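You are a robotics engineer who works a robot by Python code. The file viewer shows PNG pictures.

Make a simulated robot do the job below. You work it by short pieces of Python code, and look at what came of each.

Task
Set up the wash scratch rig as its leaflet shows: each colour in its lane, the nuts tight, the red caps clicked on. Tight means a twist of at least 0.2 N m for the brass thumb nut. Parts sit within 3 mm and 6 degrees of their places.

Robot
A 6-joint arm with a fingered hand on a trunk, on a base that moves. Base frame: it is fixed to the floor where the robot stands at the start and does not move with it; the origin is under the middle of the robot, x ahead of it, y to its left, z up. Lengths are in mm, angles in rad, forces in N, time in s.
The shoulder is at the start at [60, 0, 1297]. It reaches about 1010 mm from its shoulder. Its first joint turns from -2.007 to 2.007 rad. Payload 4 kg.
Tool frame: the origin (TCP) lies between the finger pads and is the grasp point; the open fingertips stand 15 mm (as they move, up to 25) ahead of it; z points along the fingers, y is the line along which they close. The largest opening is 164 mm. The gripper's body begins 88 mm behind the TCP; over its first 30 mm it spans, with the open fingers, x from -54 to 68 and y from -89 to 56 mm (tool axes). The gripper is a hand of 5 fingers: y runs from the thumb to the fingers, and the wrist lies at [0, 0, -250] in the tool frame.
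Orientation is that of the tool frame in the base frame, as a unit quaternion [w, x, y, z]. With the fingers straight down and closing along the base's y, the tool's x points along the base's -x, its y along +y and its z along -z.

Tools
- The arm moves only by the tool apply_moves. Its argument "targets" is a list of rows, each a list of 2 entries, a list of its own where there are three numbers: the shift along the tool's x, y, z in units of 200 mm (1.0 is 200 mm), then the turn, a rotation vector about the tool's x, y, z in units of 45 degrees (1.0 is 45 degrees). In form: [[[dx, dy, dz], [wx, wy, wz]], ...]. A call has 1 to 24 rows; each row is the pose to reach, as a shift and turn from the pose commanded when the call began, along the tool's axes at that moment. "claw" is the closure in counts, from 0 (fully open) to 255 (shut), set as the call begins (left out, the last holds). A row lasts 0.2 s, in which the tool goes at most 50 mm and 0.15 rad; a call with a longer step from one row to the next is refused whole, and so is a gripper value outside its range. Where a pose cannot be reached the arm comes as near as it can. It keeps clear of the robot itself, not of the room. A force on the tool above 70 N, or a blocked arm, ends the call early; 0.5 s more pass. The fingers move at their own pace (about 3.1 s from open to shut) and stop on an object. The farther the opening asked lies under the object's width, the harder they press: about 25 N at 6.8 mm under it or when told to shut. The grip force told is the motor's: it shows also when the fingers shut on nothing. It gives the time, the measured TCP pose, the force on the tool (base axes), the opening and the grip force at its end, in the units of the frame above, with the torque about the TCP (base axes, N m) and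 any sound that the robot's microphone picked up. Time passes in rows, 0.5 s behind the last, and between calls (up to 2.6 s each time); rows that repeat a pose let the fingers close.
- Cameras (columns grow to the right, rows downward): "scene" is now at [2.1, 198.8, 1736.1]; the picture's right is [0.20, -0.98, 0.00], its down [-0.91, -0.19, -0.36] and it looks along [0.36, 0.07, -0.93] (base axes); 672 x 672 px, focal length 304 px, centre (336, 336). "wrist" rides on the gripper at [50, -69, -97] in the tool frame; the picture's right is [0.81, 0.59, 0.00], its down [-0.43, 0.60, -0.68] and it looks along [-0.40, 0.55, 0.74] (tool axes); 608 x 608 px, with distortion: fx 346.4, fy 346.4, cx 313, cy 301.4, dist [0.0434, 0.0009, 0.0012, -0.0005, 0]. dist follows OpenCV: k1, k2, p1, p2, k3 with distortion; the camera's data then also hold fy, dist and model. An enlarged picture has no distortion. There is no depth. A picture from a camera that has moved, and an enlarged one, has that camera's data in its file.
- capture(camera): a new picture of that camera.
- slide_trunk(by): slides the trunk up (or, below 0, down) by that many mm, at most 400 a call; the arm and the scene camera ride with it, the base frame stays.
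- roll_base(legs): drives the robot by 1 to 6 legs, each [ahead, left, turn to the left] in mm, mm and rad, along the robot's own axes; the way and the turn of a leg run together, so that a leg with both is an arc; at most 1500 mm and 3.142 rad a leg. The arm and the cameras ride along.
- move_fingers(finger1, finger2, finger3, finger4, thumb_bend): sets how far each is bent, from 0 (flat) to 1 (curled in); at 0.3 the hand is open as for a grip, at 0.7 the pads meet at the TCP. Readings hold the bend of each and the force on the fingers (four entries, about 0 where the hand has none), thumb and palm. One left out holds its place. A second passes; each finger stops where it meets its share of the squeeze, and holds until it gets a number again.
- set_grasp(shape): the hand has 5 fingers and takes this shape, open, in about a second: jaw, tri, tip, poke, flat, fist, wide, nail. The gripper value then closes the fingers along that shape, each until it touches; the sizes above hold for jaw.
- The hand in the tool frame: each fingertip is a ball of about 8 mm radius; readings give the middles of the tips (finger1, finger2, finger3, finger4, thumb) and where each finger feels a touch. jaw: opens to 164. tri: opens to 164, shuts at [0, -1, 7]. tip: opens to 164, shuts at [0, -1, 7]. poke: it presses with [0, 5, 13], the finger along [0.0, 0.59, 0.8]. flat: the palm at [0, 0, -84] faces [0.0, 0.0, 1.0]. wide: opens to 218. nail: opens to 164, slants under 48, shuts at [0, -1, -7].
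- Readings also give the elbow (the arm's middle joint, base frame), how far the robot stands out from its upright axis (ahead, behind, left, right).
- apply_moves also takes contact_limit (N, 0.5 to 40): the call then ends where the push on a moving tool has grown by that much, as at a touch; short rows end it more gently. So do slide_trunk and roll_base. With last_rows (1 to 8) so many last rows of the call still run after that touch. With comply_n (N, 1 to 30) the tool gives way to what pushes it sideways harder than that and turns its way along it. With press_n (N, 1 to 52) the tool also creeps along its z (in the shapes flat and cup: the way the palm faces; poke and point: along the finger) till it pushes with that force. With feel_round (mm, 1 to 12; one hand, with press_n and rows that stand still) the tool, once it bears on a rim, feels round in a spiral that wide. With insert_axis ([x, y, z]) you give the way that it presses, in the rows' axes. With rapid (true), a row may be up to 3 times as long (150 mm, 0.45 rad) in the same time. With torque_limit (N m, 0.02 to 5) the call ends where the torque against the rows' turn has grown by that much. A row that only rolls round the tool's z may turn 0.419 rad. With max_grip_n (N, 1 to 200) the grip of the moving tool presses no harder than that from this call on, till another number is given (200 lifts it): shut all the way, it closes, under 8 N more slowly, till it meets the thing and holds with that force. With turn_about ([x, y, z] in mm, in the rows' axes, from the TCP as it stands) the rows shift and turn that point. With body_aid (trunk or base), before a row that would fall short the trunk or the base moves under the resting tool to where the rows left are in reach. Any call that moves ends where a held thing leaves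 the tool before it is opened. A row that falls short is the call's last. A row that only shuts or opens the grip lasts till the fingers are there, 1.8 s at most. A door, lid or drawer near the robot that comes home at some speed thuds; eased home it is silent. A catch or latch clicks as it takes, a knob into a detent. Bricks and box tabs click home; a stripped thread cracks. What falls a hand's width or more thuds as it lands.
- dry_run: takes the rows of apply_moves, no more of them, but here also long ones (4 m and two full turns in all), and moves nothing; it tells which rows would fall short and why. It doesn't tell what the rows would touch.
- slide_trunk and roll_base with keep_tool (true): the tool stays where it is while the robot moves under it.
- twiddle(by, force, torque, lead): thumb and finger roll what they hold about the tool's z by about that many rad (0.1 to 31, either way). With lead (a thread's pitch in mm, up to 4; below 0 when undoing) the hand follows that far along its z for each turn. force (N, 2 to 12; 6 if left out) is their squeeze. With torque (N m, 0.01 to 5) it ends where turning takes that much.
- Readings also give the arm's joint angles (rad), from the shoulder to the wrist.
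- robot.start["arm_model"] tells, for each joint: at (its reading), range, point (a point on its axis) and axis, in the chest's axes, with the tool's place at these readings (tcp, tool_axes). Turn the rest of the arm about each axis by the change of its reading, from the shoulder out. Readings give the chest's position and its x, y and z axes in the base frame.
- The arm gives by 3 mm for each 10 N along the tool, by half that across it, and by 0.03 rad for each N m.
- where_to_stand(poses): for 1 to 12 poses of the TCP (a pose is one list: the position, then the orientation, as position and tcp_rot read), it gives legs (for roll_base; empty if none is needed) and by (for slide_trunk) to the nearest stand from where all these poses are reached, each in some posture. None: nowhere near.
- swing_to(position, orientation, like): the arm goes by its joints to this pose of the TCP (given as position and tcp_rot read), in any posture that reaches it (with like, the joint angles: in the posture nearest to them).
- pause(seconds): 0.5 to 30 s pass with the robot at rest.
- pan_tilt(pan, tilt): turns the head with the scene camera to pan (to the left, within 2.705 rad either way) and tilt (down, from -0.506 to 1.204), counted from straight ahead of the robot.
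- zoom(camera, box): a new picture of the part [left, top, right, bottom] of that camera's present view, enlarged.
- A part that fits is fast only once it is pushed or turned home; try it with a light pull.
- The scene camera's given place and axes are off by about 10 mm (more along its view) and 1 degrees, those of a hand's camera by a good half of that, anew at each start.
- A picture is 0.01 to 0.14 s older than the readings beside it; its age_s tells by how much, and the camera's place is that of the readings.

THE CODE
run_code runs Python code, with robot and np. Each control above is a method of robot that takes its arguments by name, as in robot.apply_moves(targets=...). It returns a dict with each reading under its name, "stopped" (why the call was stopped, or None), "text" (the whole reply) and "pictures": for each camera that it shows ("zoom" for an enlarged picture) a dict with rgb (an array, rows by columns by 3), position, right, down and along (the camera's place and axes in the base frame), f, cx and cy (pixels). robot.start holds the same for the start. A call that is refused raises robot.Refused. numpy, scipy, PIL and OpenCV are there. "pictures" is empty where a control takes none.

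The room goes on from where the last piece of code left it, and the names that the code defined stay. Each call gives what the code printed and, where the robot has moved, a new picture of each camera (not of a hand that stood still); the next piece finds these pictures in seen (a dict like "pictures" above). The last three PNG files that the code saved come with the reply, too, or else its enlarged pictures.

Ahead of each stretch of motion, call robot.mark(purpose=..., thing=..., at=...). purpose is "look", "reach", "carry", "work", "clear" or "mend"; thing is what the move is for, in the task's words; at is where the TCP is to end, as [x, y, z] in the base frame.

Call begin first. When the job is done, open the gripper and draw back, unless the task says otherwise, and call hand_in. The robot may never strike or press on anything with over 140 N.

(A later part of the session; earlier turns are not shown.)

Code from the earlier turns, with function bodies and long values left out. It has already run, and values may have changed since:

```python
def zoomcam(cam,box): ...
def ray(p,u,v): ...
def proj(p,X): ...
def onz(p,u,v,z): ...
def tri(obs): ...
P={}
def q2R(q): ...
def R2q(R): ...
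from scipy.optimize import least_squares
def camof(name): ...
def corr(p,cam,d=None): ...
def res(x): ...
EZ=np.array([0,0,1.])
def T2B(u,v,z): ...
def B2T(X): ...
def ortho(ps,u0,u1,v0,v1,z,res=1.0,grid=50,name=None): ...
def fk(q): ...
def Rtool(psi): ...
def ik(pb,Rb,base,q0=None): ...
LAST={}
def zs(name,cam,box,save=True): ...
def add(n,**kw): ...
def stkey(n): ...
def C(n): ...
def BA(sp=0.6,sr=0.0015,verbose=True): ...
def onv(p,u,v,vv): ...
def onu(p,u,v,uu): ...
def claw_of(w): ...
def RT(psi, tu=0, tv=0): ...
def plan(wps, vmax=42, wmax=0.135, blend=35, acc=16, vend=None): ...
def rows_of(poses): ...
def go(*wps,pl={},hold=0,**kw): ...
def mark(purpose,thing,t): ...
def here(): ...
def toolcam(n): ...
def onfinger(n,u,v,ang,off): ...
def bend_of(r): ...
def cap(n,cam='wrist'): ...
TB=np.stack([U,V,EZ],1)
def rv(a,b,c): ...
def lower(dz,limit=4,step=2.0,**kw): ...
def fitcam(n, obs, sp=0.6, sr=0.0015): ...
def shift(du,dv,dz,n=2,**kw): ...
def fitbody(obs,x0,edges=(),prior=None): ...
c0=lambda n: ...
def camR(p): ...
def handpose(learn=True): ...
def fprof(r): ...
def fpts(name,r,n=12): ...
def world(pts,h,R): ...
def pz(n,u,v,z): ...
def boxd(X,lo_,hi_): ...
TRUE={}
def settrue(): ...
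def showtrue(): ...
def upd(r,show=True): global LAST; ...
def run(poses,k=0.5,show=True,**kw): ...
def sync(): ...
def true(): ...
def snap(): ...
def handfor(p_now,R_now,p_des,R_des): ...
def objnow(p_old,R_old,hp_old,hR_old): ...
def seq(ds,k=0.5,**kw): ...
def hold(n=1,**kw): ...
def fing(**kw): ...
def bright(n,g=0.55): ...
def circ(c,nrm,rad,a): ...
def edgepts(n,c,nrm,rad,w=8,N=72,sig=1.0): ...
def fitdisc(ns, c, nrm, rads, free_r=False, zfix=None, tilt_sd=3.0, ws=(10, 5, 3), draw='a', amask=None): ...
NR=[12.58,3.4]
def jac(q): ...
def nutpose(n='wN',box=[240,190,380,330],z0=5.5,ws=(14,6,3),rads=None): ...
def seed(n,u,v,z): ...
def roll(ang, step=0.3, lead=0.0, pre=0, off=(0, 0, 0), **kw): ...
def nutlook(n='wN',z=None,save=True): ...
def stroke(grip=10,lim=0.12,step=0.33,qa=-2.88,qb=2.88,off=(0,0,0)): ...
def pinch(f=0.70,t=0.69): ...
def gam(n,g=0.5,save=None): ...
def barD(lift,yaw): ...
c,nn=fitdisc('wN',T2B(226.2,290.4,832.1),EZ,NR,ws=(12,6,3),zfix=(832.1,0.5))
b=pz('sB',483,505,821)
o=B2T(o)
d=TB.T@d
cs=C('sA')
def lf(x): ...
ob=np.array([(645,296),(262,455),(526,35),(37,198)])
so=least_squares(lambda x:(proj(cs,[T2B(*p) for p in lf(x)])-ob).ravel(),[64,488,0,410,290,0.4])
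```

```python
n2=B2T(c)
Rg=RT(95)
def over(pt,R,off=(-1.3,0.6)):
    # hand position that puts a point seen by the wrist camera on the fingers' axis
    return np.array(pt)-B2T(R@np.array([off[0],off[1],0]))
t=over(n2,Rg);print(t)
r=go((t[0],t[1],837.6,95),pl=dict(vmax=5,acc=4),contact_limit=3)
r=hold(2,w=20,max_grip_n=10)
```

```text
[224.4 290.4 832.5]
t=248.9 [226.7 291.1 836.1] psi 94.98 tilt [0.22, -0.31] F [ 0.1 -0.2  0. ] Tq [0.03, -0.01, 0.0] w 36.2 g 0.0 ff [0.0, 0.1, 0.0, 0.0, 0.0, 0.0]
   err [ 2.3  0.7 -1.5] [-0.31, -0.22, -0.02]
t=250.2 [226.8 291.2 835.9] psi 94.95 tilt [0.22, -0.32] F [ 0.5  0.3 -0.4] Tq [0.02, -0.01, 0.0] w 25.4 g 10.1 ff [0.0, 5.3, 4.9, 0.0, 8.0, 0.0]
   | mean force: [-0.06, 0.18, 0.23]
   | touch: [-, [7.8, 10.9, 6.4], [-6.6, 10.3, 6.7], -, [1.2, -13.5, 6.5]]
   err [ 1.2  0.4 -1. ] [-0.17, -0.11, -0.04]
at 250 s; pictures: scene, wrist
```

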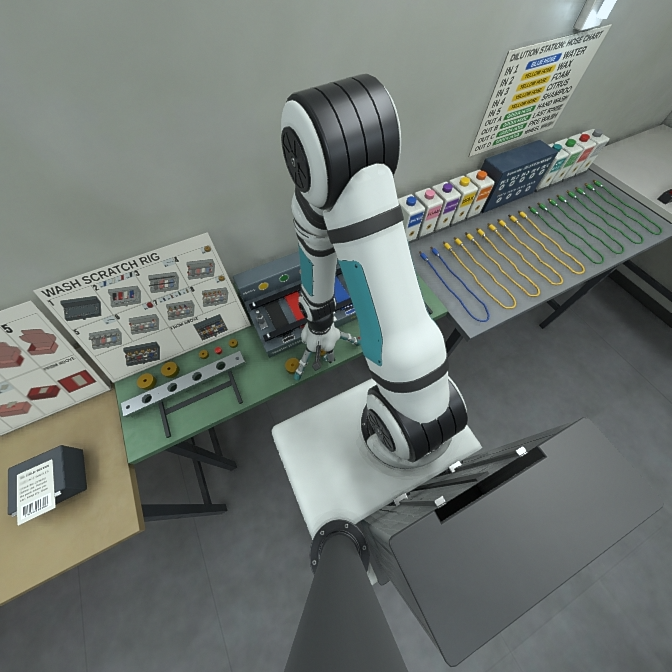

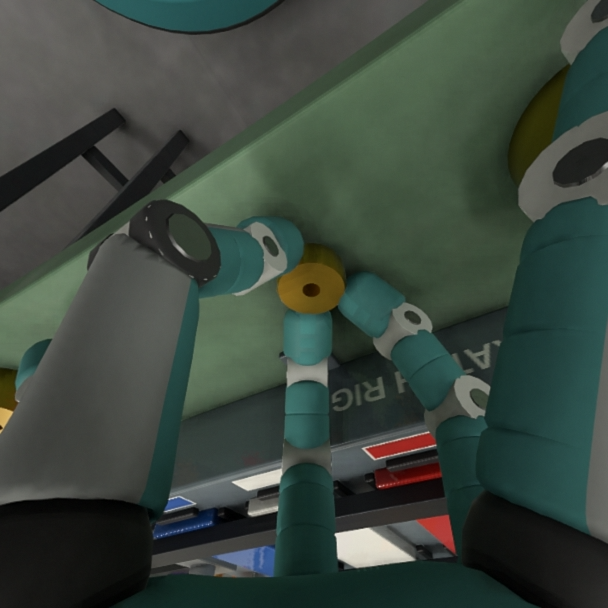

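```python
mark('carry','thumb nut',(100,388.4,901))
r=go((226,291,885),(170,330,935),(101,388,945,125),(99.2,387.5,931),pl=dict(vmax=36,acc=12,vend=7,blend=30))
zs('wN','wrist',[235,170,395,330],False)
c,nn=fitdisc('wN',TRUE['p']+TRUE['R']@[-0.5,1,3.8],EZ,NR,ws=(10,5,3));print(TRUE['R'].T@(c-TRUE['p']))
```

```text
t=252.6 [ 99.4 386.  932.1] psi 124.90 tilt [0.09, 0.34] F [-0.8 -0.2 -0.5] Tq [-0.02, -0.01, 0.01] w 25.4 g 10.3 ff [0.0, 5.5, 4.9, 0.0, 7.8, 0.1]
   | touch: [-, [7.4, 10.3, 5.4], [-6.6, 10.8, 6.0], -, [1.0, -13.6, 5.7]]
   err [ 0.2 -1.5  1.1] [0.34, -0.09, -0.1]
  disc [ 98.3 386.6 928.1] lean [-0.1, -1.0] r [12.58, 3.4] inl 0.92
[0.5 1.1 4. ]
at 253 s; pictures: scene, wrist, a.png
```

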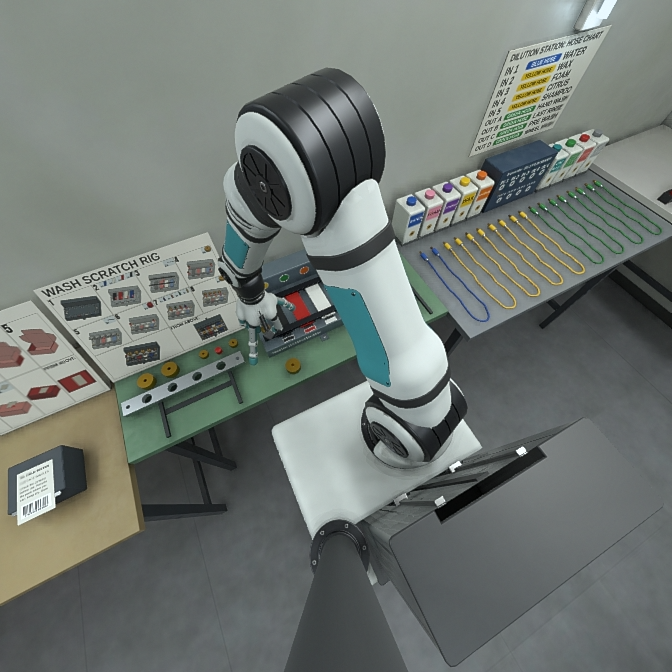

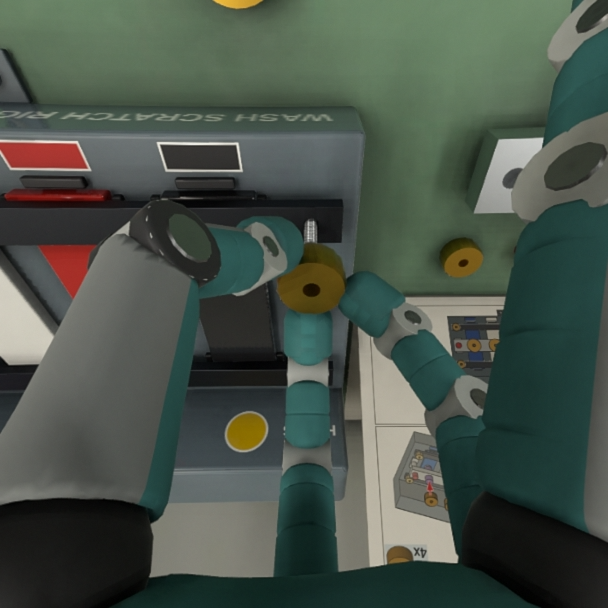

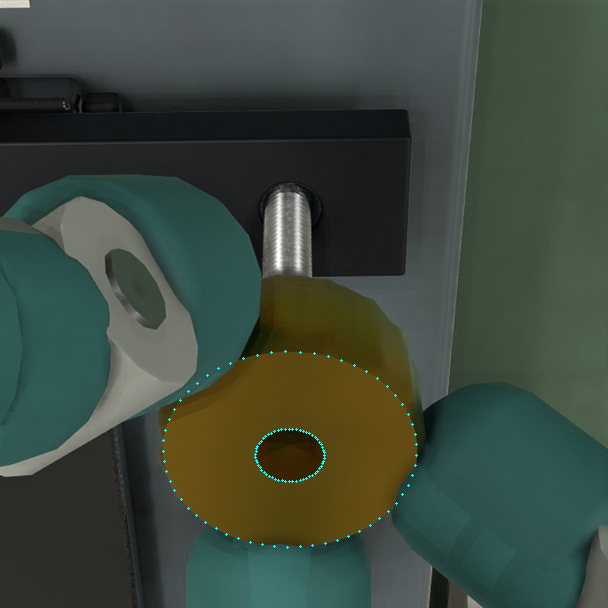

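```python
print('shank',pz('wN',287.5,260,890),'hole',pz('wN',291,209,879.6))
print(proj(C('wN'),[T2B(100,388.4,z) for z in (879.6,890,896.6)]))
zs('wA','wrist',[150,110,350,310]);bright('wA',0.6)
```

```text
shank [ 98.8 388.2 890. ] hole [ 98.4 387.2 879.6]
[[278.2 217. ]
 [277.4 261.7]
 [276.9 292.4]]
at 253 s; pictures: wA.png
```

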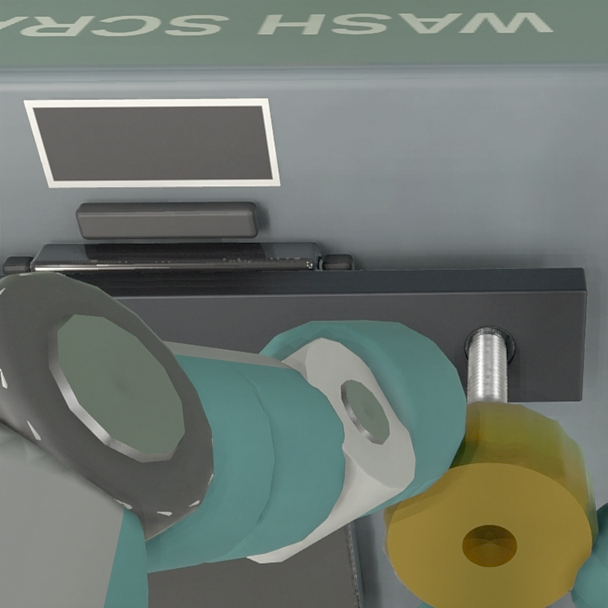

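```python
for k,px in (('lk1',(24,100)),('lk2',(269,98.5)),('lk3',(280,186)),('lk4',(49,187.5))): print(k,pz('wA',*px,864.65)-B2T(P[k]))
print(LAST['joint angles'])
```

```text
lk1 [-1.  -0.5 -0.1]
lk2 [-1.3 -1.  -0. ]
lk3 [-1.2 -0.3  0. ]
lk4 [-1.3 -0.2  0.1]
[-0.339, 0.459, 0.0, 2.129, -0.003, 0.55, -0.276]
at 253 s; pictures: none, as the robot has not moved
```

```python
tg=true()+[0.5,1.1,0];print(tg)
r=go((tg[0],tg[1],916),pl=dict(vmax=9,acc=6))
e=true()-tg
if np.hypot(*e[:2])<1.3: r=go((tg[0],tg[1],913),(tg[0],tg[1],898),pl=dict(vmax=4,acc=4,blend=2),contact_limit=2.5)
nutlook()
```

```text
[ 99.9 387.1 932.1]
t=253.5 [100.5 387.2 916.7] psi 124.90 tilt [0.03, 0.2] F [ 0.8 -0.  -1.5] Tq [0.03, -0.02, -0.01] w 25.4 g 9.7 ff [0.0, 5.5, 4.9, 0.0, 7.9, 0.0]
   | touch: [-, [7.8, 10.6, 5.8], [-6.5, 11.2, 5.8], -, [-0.2, -13.5, 5.5]]
   err [0.5 0.2 0.7] [0.04, 0.02, -0.05]
t=255.2 [100.3 387.3 902.2] psi 124.84 tilt [-0.0, 0.44] F [ 1.5  1.2 -0.4] Tq [0.02, -0.04, 0.03] w 25.3 g 10.0 ff [0.0, 5.3, 5.8, 0.1, 7.9, 0.0]
   | touch: [-, [7.8, 11.0, 6.7], [-8.4, 12.1, 5.8], -, [1.4, -11.6, 6.5]]
   | stopped in row 5: the force on the tool changed by as much as was asked; the commanded pose now lies on the row's line, as far along as the tool got
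at 255 s; pictures: scene, wrist, wN.png
```

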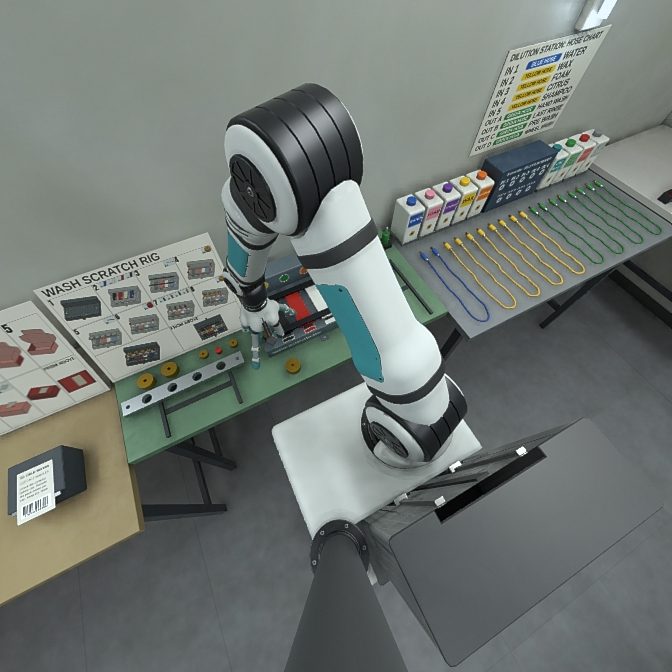

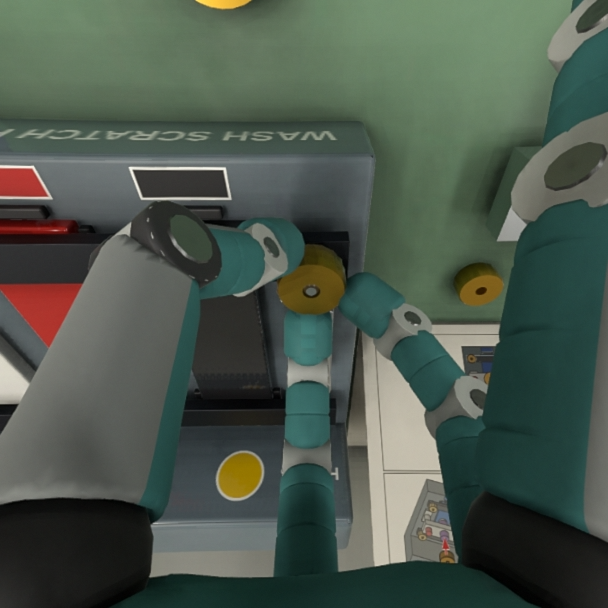

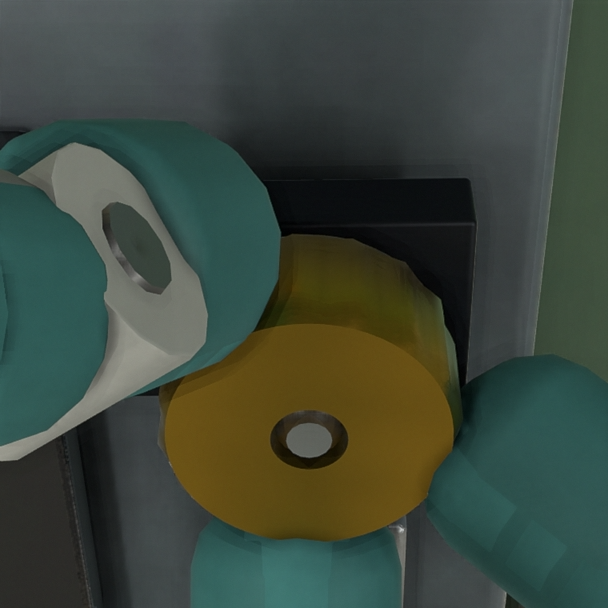

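```python
mark('work','front-left thumb nut',(100,388,897))
sync()
r=roll(2.88-LAST['joint angles'][6],step=0.3,lead=1.0,off=(0,0,1.5),torque_limit=0.12)
zs('wN','wrist',[240,190,380,330],False)
c,nn=fitdisc('wN',TRUE['p']+TRUE['R']@[0,1,4],EZ,NR,ws=(10,5,3));print(TRUE['R'].T@(c-TRUE['p']),r['fingertips'])
```

```text
t=258.1 [100.1 388.2 900.3] psi -55.87 tilt [-0.16, 0.54] F [-1.6  2.7 -0.1] Tq [0.04, 0.04, 0.01] w 24.4 g 10.1 ff [0.0, 5.0, 4.4, 0.0, 9.9, 0.0]
   | touch: [-, [8.2, 11.0, 6.7], [-6.5, 9.8, 5.3], -, [1.0, -14.3, 6.5]]
   turned 3.15, q6 2.88
  disc [100.6 388.3 896.2] lean [0.1, 0.0] r [12.58, 3.4] inl 0.92
[0.5 0.2 4.1] [[100.2, -33.3, -0.3], [11.5, 14.9, 6.5], [-11.4, 14.3, 4.5], [-88.9, -28.4, 5.0], [-0.5, -19.0, 6.2]]
at 258 s; pictures: scene, wrist, a.png
```

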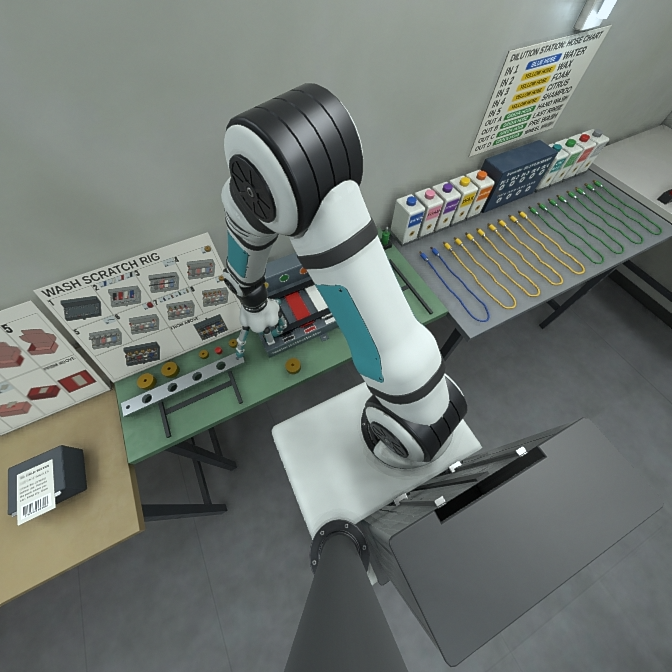

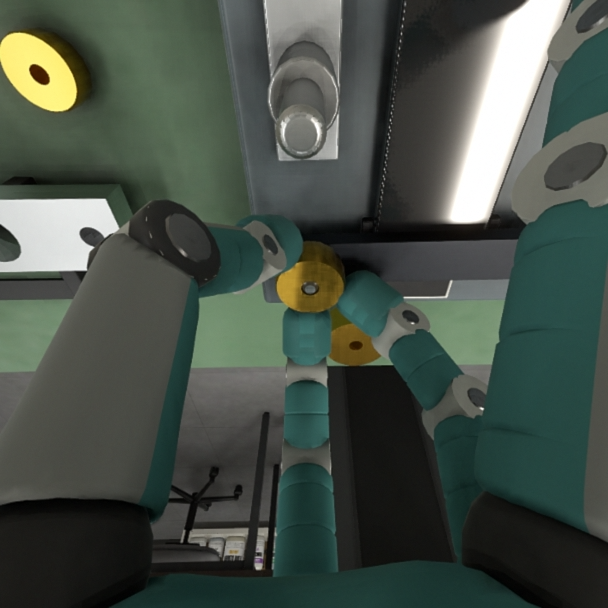

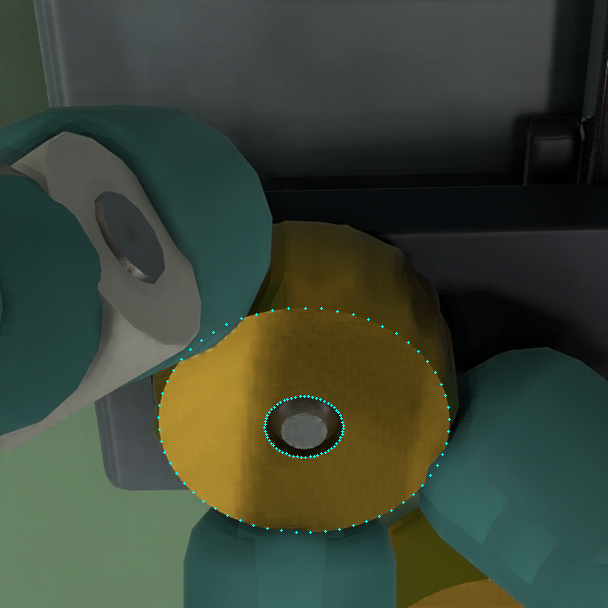

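```python
def stroke2(ctr,grip=10,lim=0.12,step=0.36,qa=-2.88,qb=2.88):
    # swing back open while drifting to the stud's axis, then grip and turn
    d=TRUE['R'].T@(T2B(*ctr)-TRUE['p'])
    r=roll(qa-LAST['joint angles'][6],step=0.38,pre=1,w=32,torque_limit=0.15,off=tuple(d))
    if r['stopped']: return r
    return roll(qb-LAST['joint angles'][6],step=step,lead=1.0,pre=1,w=20,max_grip_n=grip,torque_limit=lim)
for i in range(3):
    r=stroke2((100.0,388.2,900.8-0.9*i))
    if r['stopped']: break
zs('wN','wrist',[240,190,380,330],False)
c,nn=fitdisc('wN',TRUE['p']+TRUE['R']@[0,1,5],EZ,NR,ws=(10,5,3));print(TRUE['R'].T@(c-TRUE['p']),r['fingertips'])
```

```text
t=262.9 [100.5 388.8 898.7] psi -85.83 tilt [0.11, 0.31] F [0.  0.  0.4] Tq [-0.05, -0.04, -0.01] w 32.6 g 0.1 ff [0.0, 0.1, 0.0, 0.0, 0.0, 0.1]
   turned -5.75, q6 -2.88
t=267.6 [100.7 387.8 899.2] psi -56.11 tilt [0.18, 0.31] F [-0.1  1.9 -0.5] Tq [0.06, 0.02, 0.02] w 25.7 g 9.9 ff [0.1, 4.8, 3.6, 0.0, 7.6, 0.0]
   | touch: [-, [8.3, 10.1, 5.7], [-7.3, 10.3, 5.0], -, [1.2, -15.0, 6.0]]
   turned 5.77, q6 2.89
t=272.2 [ 98.4 386.1 899.9] psi -84.92 tilt [0.08, 0.32] F [-0.4  0.6 -0.1] Tq [0.0, 0.0, 0.02] w 32.6 g 0.1 ff [0.1, 0.0, 0.0, 0.1, 0.0, 0.1]
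   turned -5.78, q6 -2.89
t=277.1 [ 98.2 388.2 897.7] psi -55.98 tilt [0.09, 0.22] F [ 0.1  0.6 -0.1] Tq [0.05, 0.01, 0.0] w 25.1 g 10.3 ff [0.0, 4.7, 4.9, 0.0, 7.8, 0.0]
   | touch: [-, [7.5, 11.5, 4.8], [-6.0, 10.5, 5.2], -, [0.7, -12.6, 5.9]]
   turned 5.78, q6 2.88
t=281.9 [101.  389.3 900.6] psi -85.26 tilt [0.09, 0.2] F [ 0.6 -0.2 -0.1] Tq [-0.01, 0.02, -0.01] w 31.1 g 0.1 ff [0.0, 0.1, 0.1, 0.0, 0.0, 0.0]
   turned -5.78, q6 -2.89
t=286.6 [101.1 388.5 898.7] psi -56.35 tilt [0.22, 0.18] F [-1.3  2.3 -0.7] Tq [-0.02, 0.01, 0.04] w 24.2 g 9.9 ff [0.0, 3.8, 5.1, 0.0, 8.6, 0.1]
   | touch: [-, [6.2, 11.0, 6.0], [-6.5, 10.8, 6.0], -, [-0.5, -14.5, 5.9]]
   turned 5.79, q6 2.89
  disc [100.8 386.2 891.4] lean [1.2, -3.4] r [12.58, 3.4] inl 0.55
[-1.6  1.7  7.3] [[92.1, -30.3, 4.7], [10.4, 14.7, 5.8], [-11.0, 15.4, 6.1], [-89.0, -28.3, 4.9], [-0.4, -20.1, 5.9]]
at 287 s; pictures: scene, wrist, a.png
```

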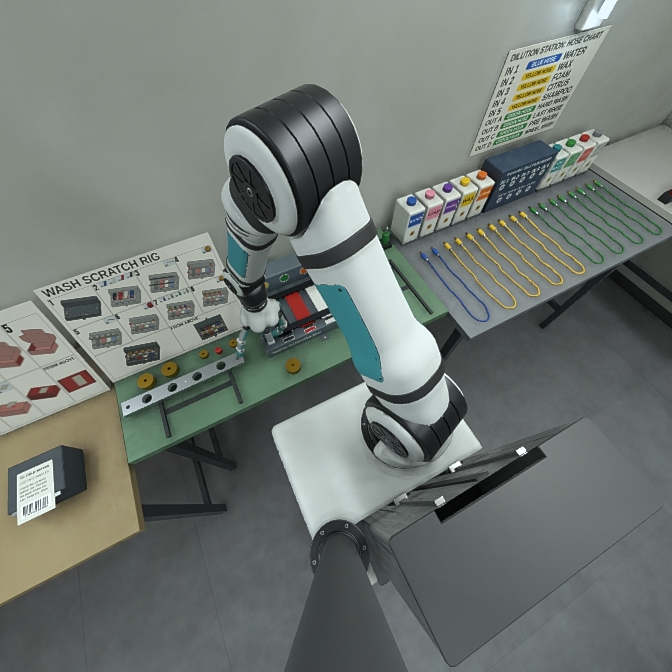

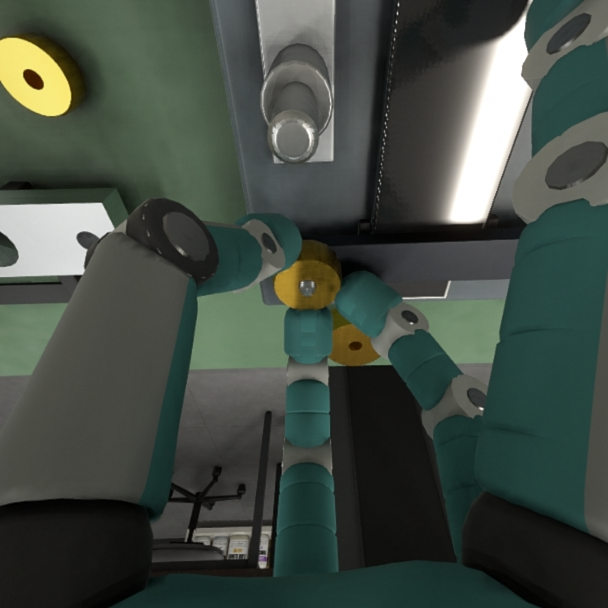

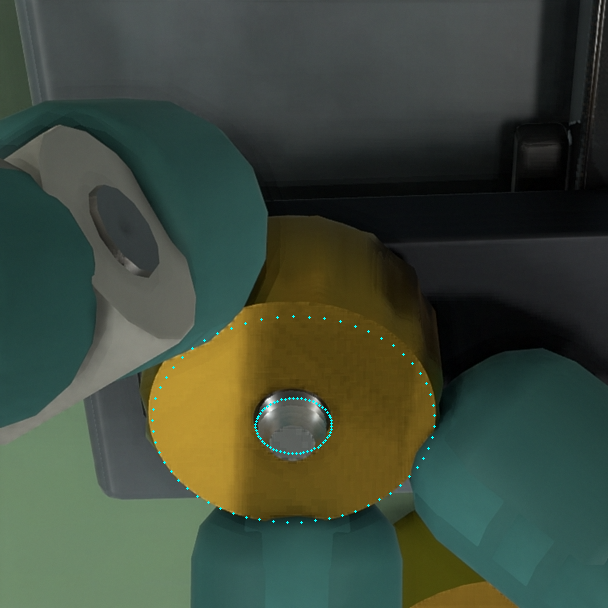

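```python
for i in range(2):
    r=stroke2((100.0,388.2,898.0-0.6*i),grip=10 if i==0 else 14,step=0.36 if i==0 else 0.2)
    if r['stopped']: break
zs('wN','wrist',[240,190,380,330])
```

```text
t=291.5 [100.6 386.8 898.5] psi -84.97 tilt [0.08, 0.03] F [ 0.2 -0.1  0.1] Tq [-0.03, 0.0, 0.0] w 31.9 g 0.1 ff [0.0, 0.0, 0.0, 0.1, 0.0, 0.0]
   turned -5.79, q6 -2.90
t=296.4 [ 99.2 388.3 897.7] psi -56.49 tilt [0.02, 0.17] F [2.1 1.1 0.2] Tq [0.03, -0.02, 0.05] w 25.1 g 8.2 ff [0.0, 4.3, 4.3, 0.1, 7.9, 0.1]
   | touch: [-, [7.2, 10.9, 6.5], [-6.4, 9.5, 5.1], -, [0.7, -13.1, 5.9]]
   turned 5.79, q6 2.89
t=301.2 [100.1 387.  897.7] psi -85.60 tilt [-0.12, 0.32] F [ 0.1 -0.3 -0.6] Tq [0.04, 0.05, 0.02] w 33.2 g 0.0 ff [0.0, 0.1, 0.0, 0.1, 0.0, 0.0]
   turned -5.78, q6 -2.89
Traceback (most recent call last):
  File "code150", line 2, in <module>
    r=stroke2((100.0,388.2,898.0-0.6*i),grip=10 if i==0 else 14,step=0.36 if i==0 else 0.2)
  File "code149", line 6, in stroke2
    return roll(qb-LAST['joint angles'][6],step=step,lead=1.0,pre=1,w=20,max_grip_n=grip,torque_limit=lim)
  File "code102", line 8, in roll
    q0=LAST['joint angles'][6];r=upd(robot.apply_moves(targets=rows,**kw));sync()
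                                     ~~~~~~~~~~~~~~~~~^^^^^^^^^^^^^^^^^^^
Refused: the rows must be a list of 1 to 24 entries
at 301 s; pictures: scene, wrist
```

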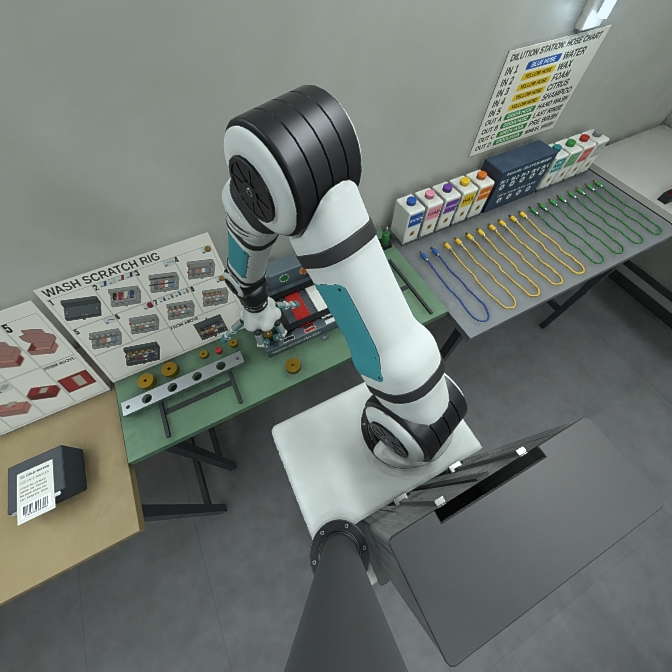

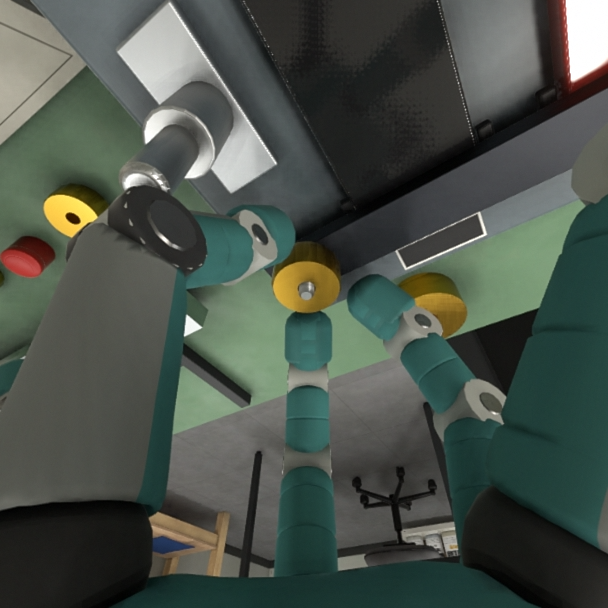

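```python
r=roll(4.2,step=0.2,lead=1.0,pre=1,w=19,max_grip_n=15,torque_limit=0.12)
zs('wN','wrist',[240,190,380,330]);print(r['wrist_torque'],LAST['joint angles'])
```

```text
t=304.3 [101.5 385.3 896.4] psi -161.10 tilt [0.21, 0.15] F [-0.4 -4.4  1.2] Tq [-0.02, 0.06, 0.03] w 25.2 g 14.5 ff [0.1, 5.6, 11.8, 0.1, 12.4, 0.0]
   | touch: [-, [6.4, 8.4, 5.0], [-9.3, 11.2, 7.0], -, [-1.8, -12.9, 5.1]]
   | stopped in row 9: the torque grew by the amount asked; the commanded pose is now the measured one
   turned 1.32, q6 -1.57
[0.02, 0.06, 0.03] [-0.339, 0.546, 0.0, 2.119, -0.005, 0.475, -1.567]
at 304 s; pictures: scene, wrist, wN.png
```

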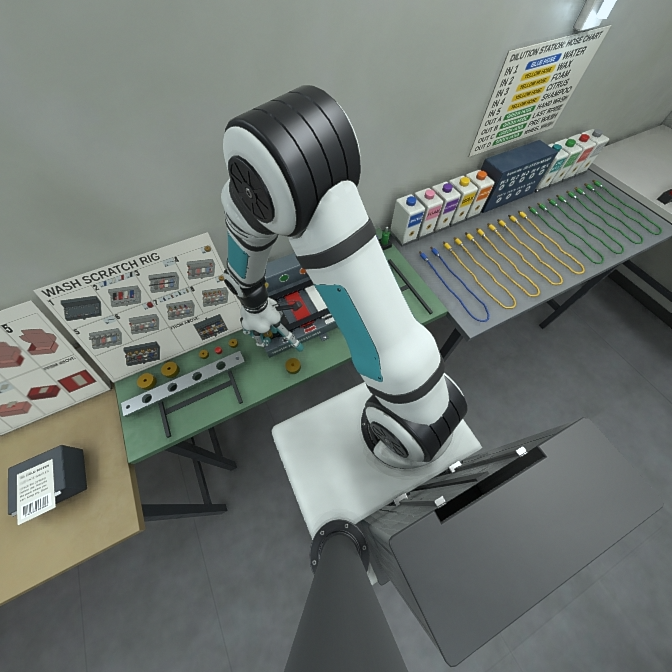

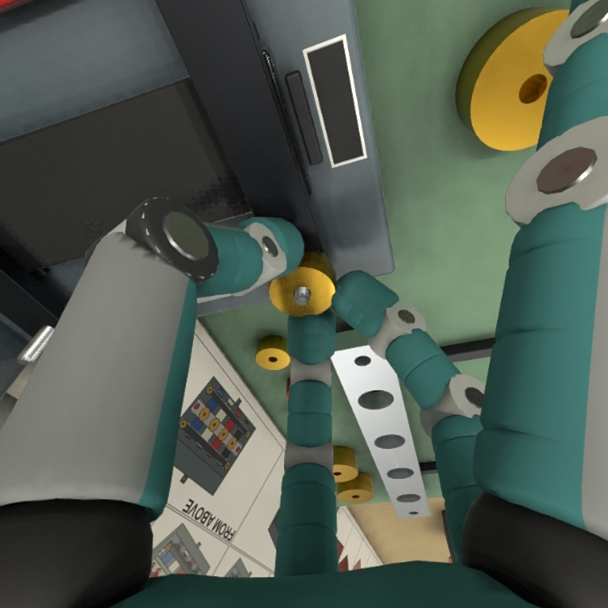

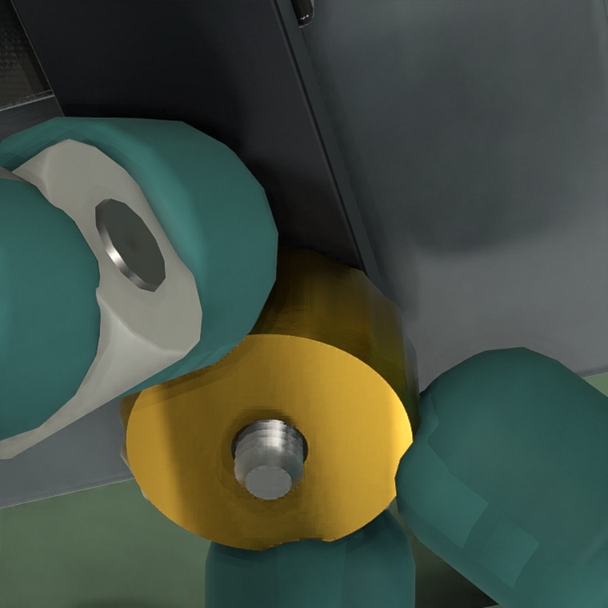

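```python
def tighten(ang=0.6,step=0.05,lim=0.24,grip=22,w=16,**kw):
    n=int(round(ang/step));rows=[[[0,0,0],[0,0,step*(i+1)/(np.pi/4)]] for i in range(n)]+[[[0,0,0],[0,0,step*n/(np.pi/4)]]]*2
    q0=LAST['joint angles'][6]
    if w is not None: kw.update(claw=claw_of(w),max_grip_n=grip)
    r=upd(robot.apply_moves(targets=rows,torque_limit=lim,**kw));sync()
    print('   turned %.2f, q6 %.2f'%(r['joint angles'][6]-q0,r['joint angles'][6]),r['fingertips']);return r
r=tighten()
zs('wN','wrist',[240,190,380,330])
```

```text
t=308.6 [ 99.9 382.4 895.4] psi 171.00 tilt [0.19, 0.1] F [-3.6 -3.2  0.6] Tq [0.04, 0.04, 0.21] w 26.0 g 21.7 ff [0.0, 5.3, 21.0, 0.1, 19.0, 0.0]
   | touch: [-, [2.6, 9.6, 3.6], [-9.3, 12.3, 6.1], -, [-1.3, -13.2, 5.0]]
   | stopped in row 11: the torque grew by the amount asked; the commanded pose is now the measured one
   turned 0.49, q6 -1.07 [[99.8, -32.2, 0.0], [8.3, 13.2, 3.6], [-10.3, 16.2, 6.5], [-90.1, -29.2, 4.9], [0.3, -17.5, 5.1]]
at 309 s; pictures: scene, wrist, wN.png
```

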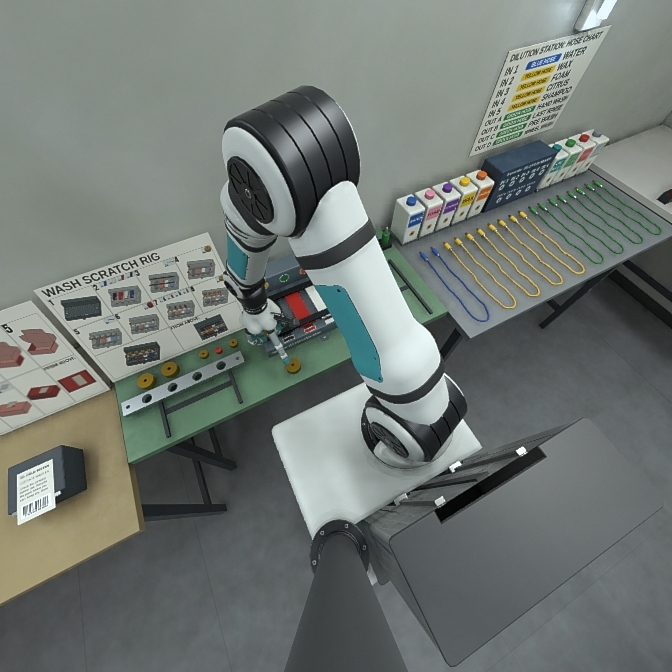

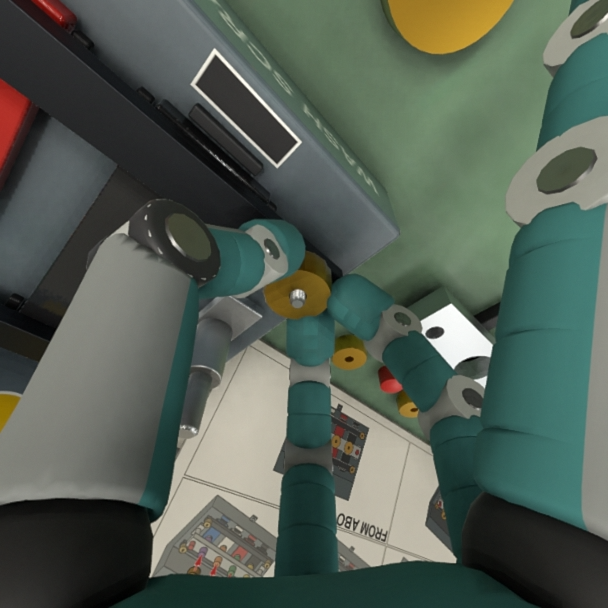

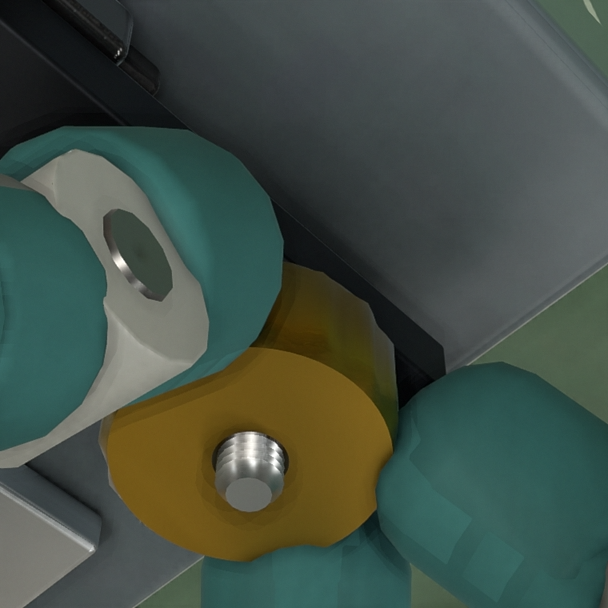

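```python
d=TRUE['R'].T@T2B(0,3.0,0.8)
rows=[[(d*min(1,(i+1)/4)/200).tolist(),[0,0,0.04*(i+1)/(np.pi/4)]] for i in range(8)]
q0=LAST['joint angles'][6]
r=upd(robot.apply_moves(targets=rows+rows[-1:]*2,torque_limit=0.11));sync();print(r['joint angles'][6]-q0,r['fingertips'])
zs('wN','wrist',[240,190,380,330])
```

```text
t=311.6 [100.2 388.3 896.5] psi 153.13 tilt [0.25, 0.21] F [-0.   0.5  0.8] Tq [-0.04, -0.0, 0.18] w 25.9 g 21.8 ff [0.0, 7.4, 15.7, 0.1, 20.1, 0.0]
   | mean force: [-0.22, -0.67, 0.14]
   | touch: [-, [6.1, 10.9, 5.1], [-9.2, 10.0, 4.9], -, [-0.1, -12.7, 5.3]]
0.31600000000000006 [[99.8, -32.2, 0.0], [8.8, 15.5, 4.2], [-12.5, 14.2, 5.1], [-90.1, -29.2, 4.9], [0.3, -17.6, 5.1]]
at 312 s; pictures: scene, wrist, wN.png
```

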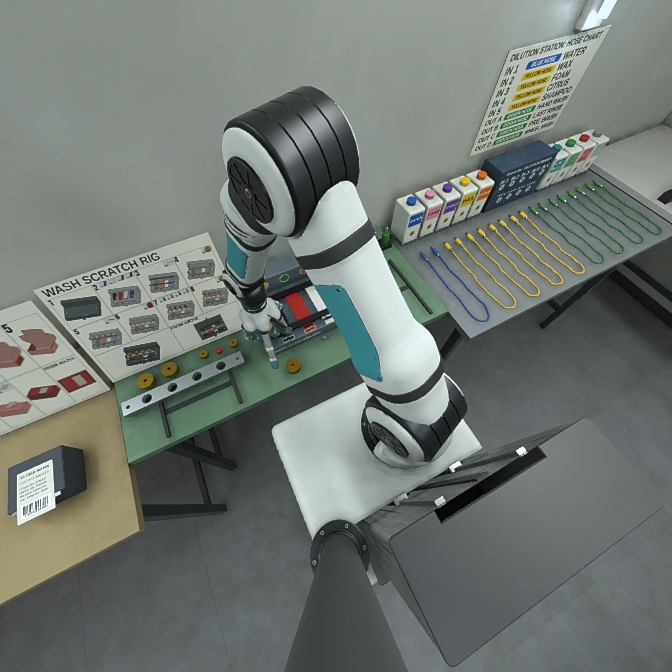

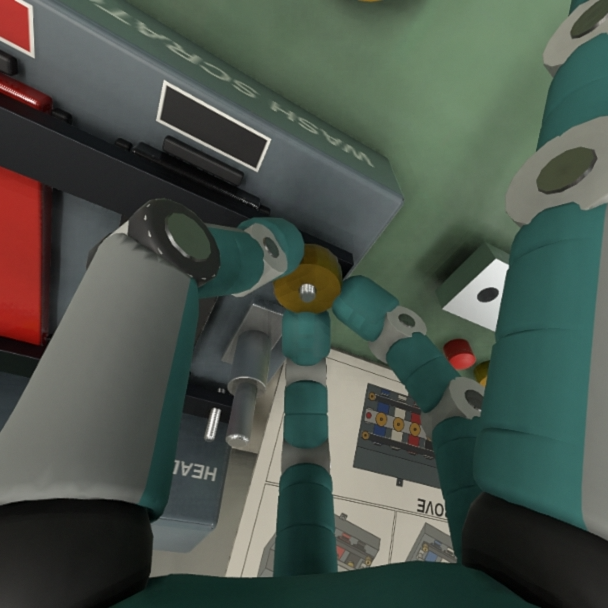

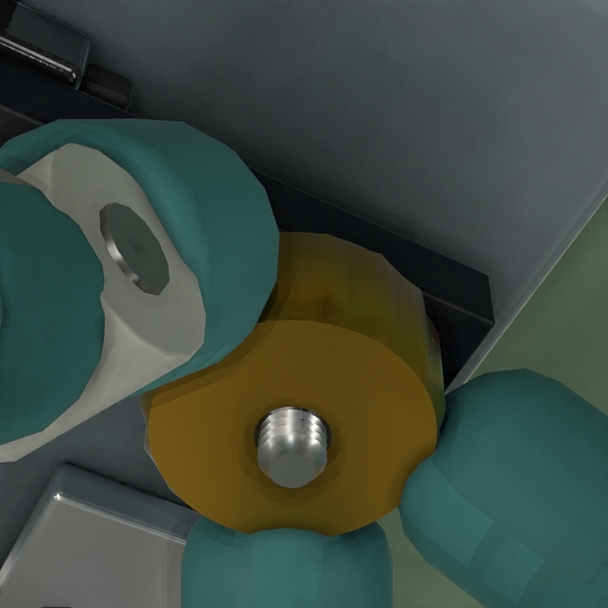

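```python
r=tighten(1.2,0.06,0.11,w=None);print(r['text'][-300:])
zs('wN','wrist',[240,190,380,330])
```

```text
t=316.6 [100.4 388.6 896.2] psi 87.70 tilt [0.55, 0.15] F [1.6 0.7 0.1] Tq [-0.03, 0.0, 0.23] w 25.2 g 21.9 ff [0.0, 8.6, 15.1, 0.1, 20.8, 0.1]
   | touch: [-, [7.6, 11.0, 5.6], [-7.6, 11.2, 4.8], -, [0.3, -13.8, 5.5]]
   | stopped in row 20: the torque grew by the amount asked; the commanded pose is now the measured one
   turned 1.14, q6 0.39 [[99.8, -32.2, 0.0], [11.1, 14.7, 4.8], [-7.7, 15.3, 5.0], [-90.1, -29.2, 4.9], [0.2, -18.0, 5.9]]
nds out: [534.0, 313.0, 308.0, 308.0]
chest position: [139.7, -215.0, 1207.4]
chest axes: [[0.6083, 0.7937, -0.0014], [-0.7937, 0.6083, -0.0014], [-0.0003, 0.0019, 1.0]]
head pan, tilt: [-0.449, 1.051]
stopped in row 20: the torque grew by the amount asked; the commanded pose is now the measured one
at 317 s; pictures: scene, wrist, wN.png
```

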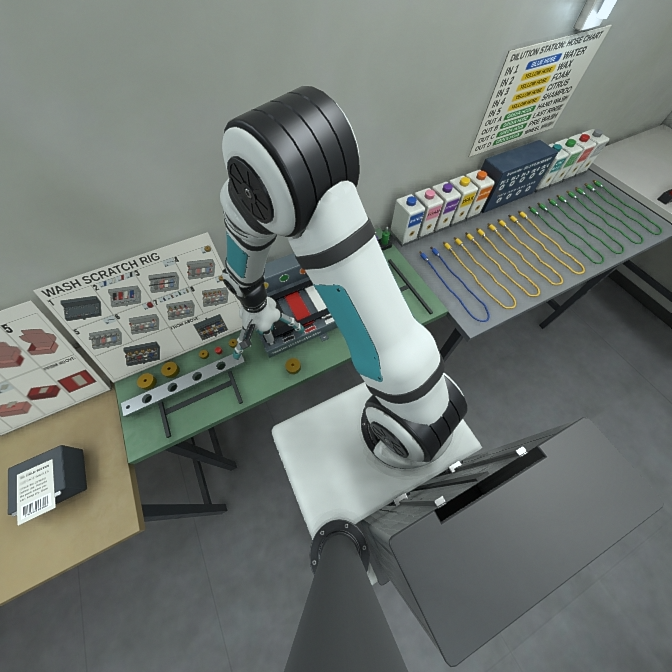

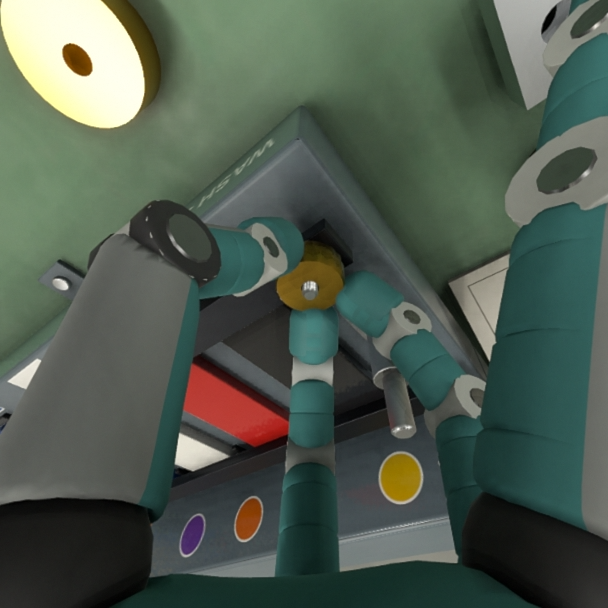

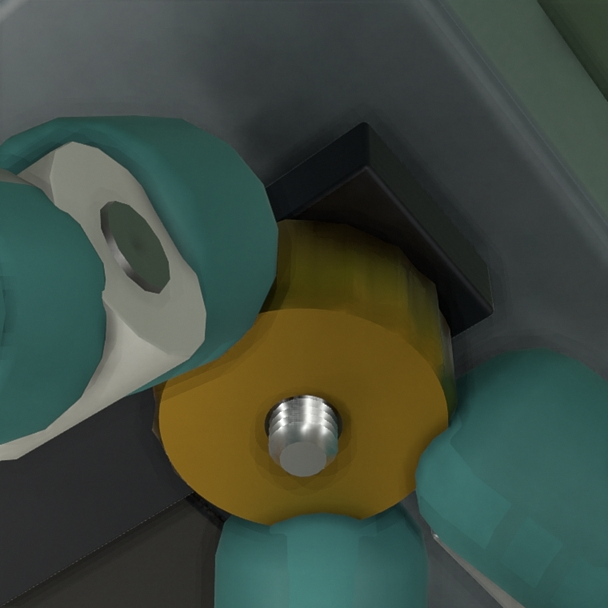

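```python
r=tighten(0.9,0.09,0.10,w=None)
zs('wN','wrist',[240,190,380,330])
```

```text
t=319.6 [ 99.  382.7 901.1] psi 36.42 tilt [0.49, -0.58] F [ -1.5 -13.6  12.8] Tq [-0.3, 0.11, 0.28] w 24.0 g 22.2 ff [0.0, 15.1, 9.9, 0.0, 29.7, 0.1]
   | mean force: [-10.49, -9.23, 12.69]
   | touch: [-, [17.0, 9.0, 7.0], [-7.3, -0.1, 9.1], -, [0.7, -9.3, 7.7]]
   turned 0.89, q6 1.28 [[99.8, -32.2, 0.0], [22.5, 9.9, 4.6], [-12.9, 0.9, 1.1], [-90.1, -29.2, 4.9], [0.3, -9.4, 1.0]]
at 320 s; pictures: scene, wrist, wN.png
```

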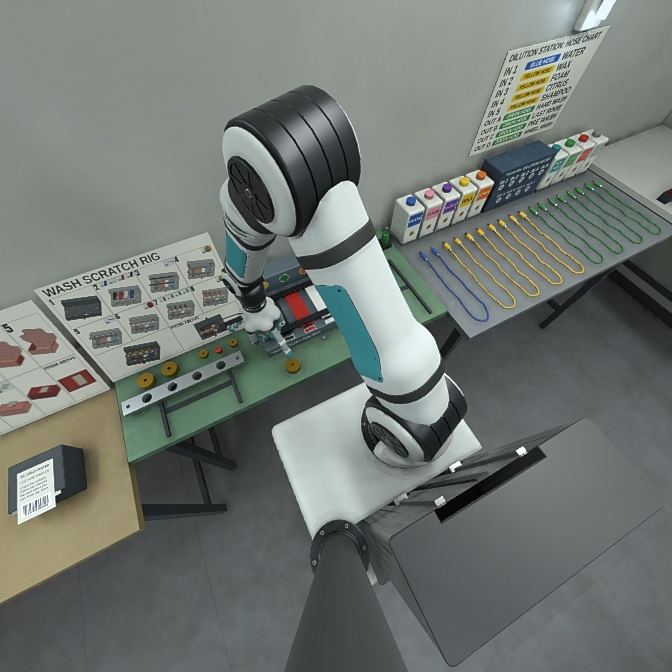

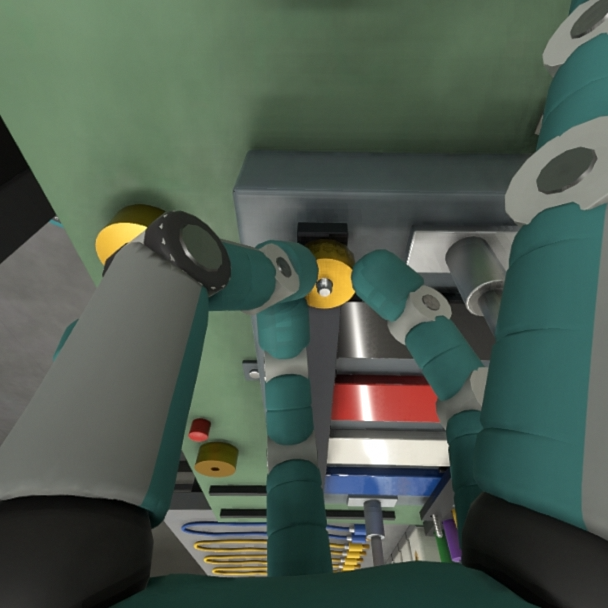

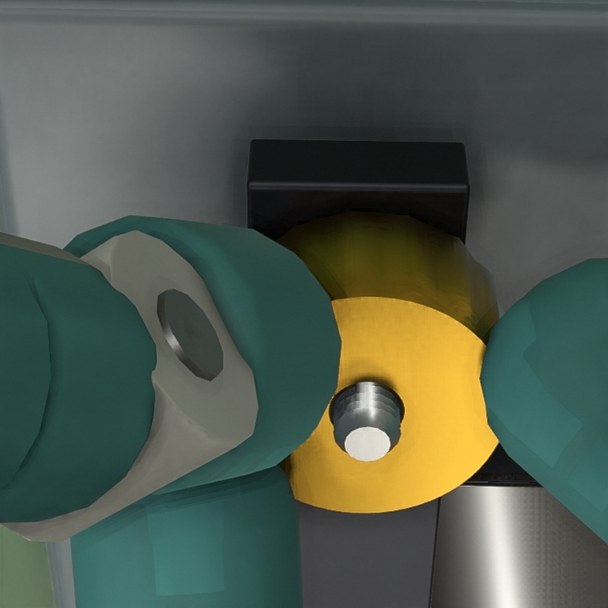

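```python
mark('clear','front-left thumb nut',(100,388,925))
r=seq([(0.5,2,0),(1,4,1)],w=40,max_grip_n=10,k=0);print(r['fingertips'])
mark('reach','front-right thumb nut',(409.5,390,897.5))
r=go((100,387,925),(160,385,945),(380,389,945),(409.5,389.5,935,135),(409.5,389.5,912),pl=dict(vmax=42,acc=14,vend=8,blend=25))
zs('wN','wrist',[240,170,380,310],False)
c,nn=fitdisc('wN',T2B(409.5,390,892.5),EZ,NR,ws=(14,6,3));print(TRUE['R'].T@(c-TRUE['p']))
```

```text
t=321.1 [100.7 391.6 899.3] psi 36.02 tilt [0.5, 0.54] F [ 0.6 -0.  -0.2] Tq [0.01, -0.03, -0.02] w 39.8 g 0.0 ff [0.0, 0.0, 0.0, 0.1, 0.1, 0.0]
   err [ 0.7  4.9 -2.8] [1.13, -0.02, -0.39]
[[112.4, -36.0, -11.1], [15.5, 23.3, 7.7], [-17.0, 22.3, 7.7], [-113.5, -35.4, -10.9], [-0.1, -29.3, 7.4]]
t=325.7 [411.1 390.6 907.5] psi 134.57 tilt [-0.18, 0.37] F [-0.1 -0.7  0.1] Tq [0.03, -0.03, 0.0] w 39.2 g 0.0 ff [0.0, 0.0, 0.9, 0.0, 0.0, 0.0]
   | touch: [-, -, [-37.5, 41.6, -18.6], -, -]
   err [ 1.6  1.1 -4.5] [0.37, 0.18, -0.43]
  disc [410.1 390.  893.3] lean [-0.1, -0.1] r [12.58, 3.4] inl 0.80
[ 1.2  0.2 14.3]
at 326 s; pictures: scene, wrist, a.png
```

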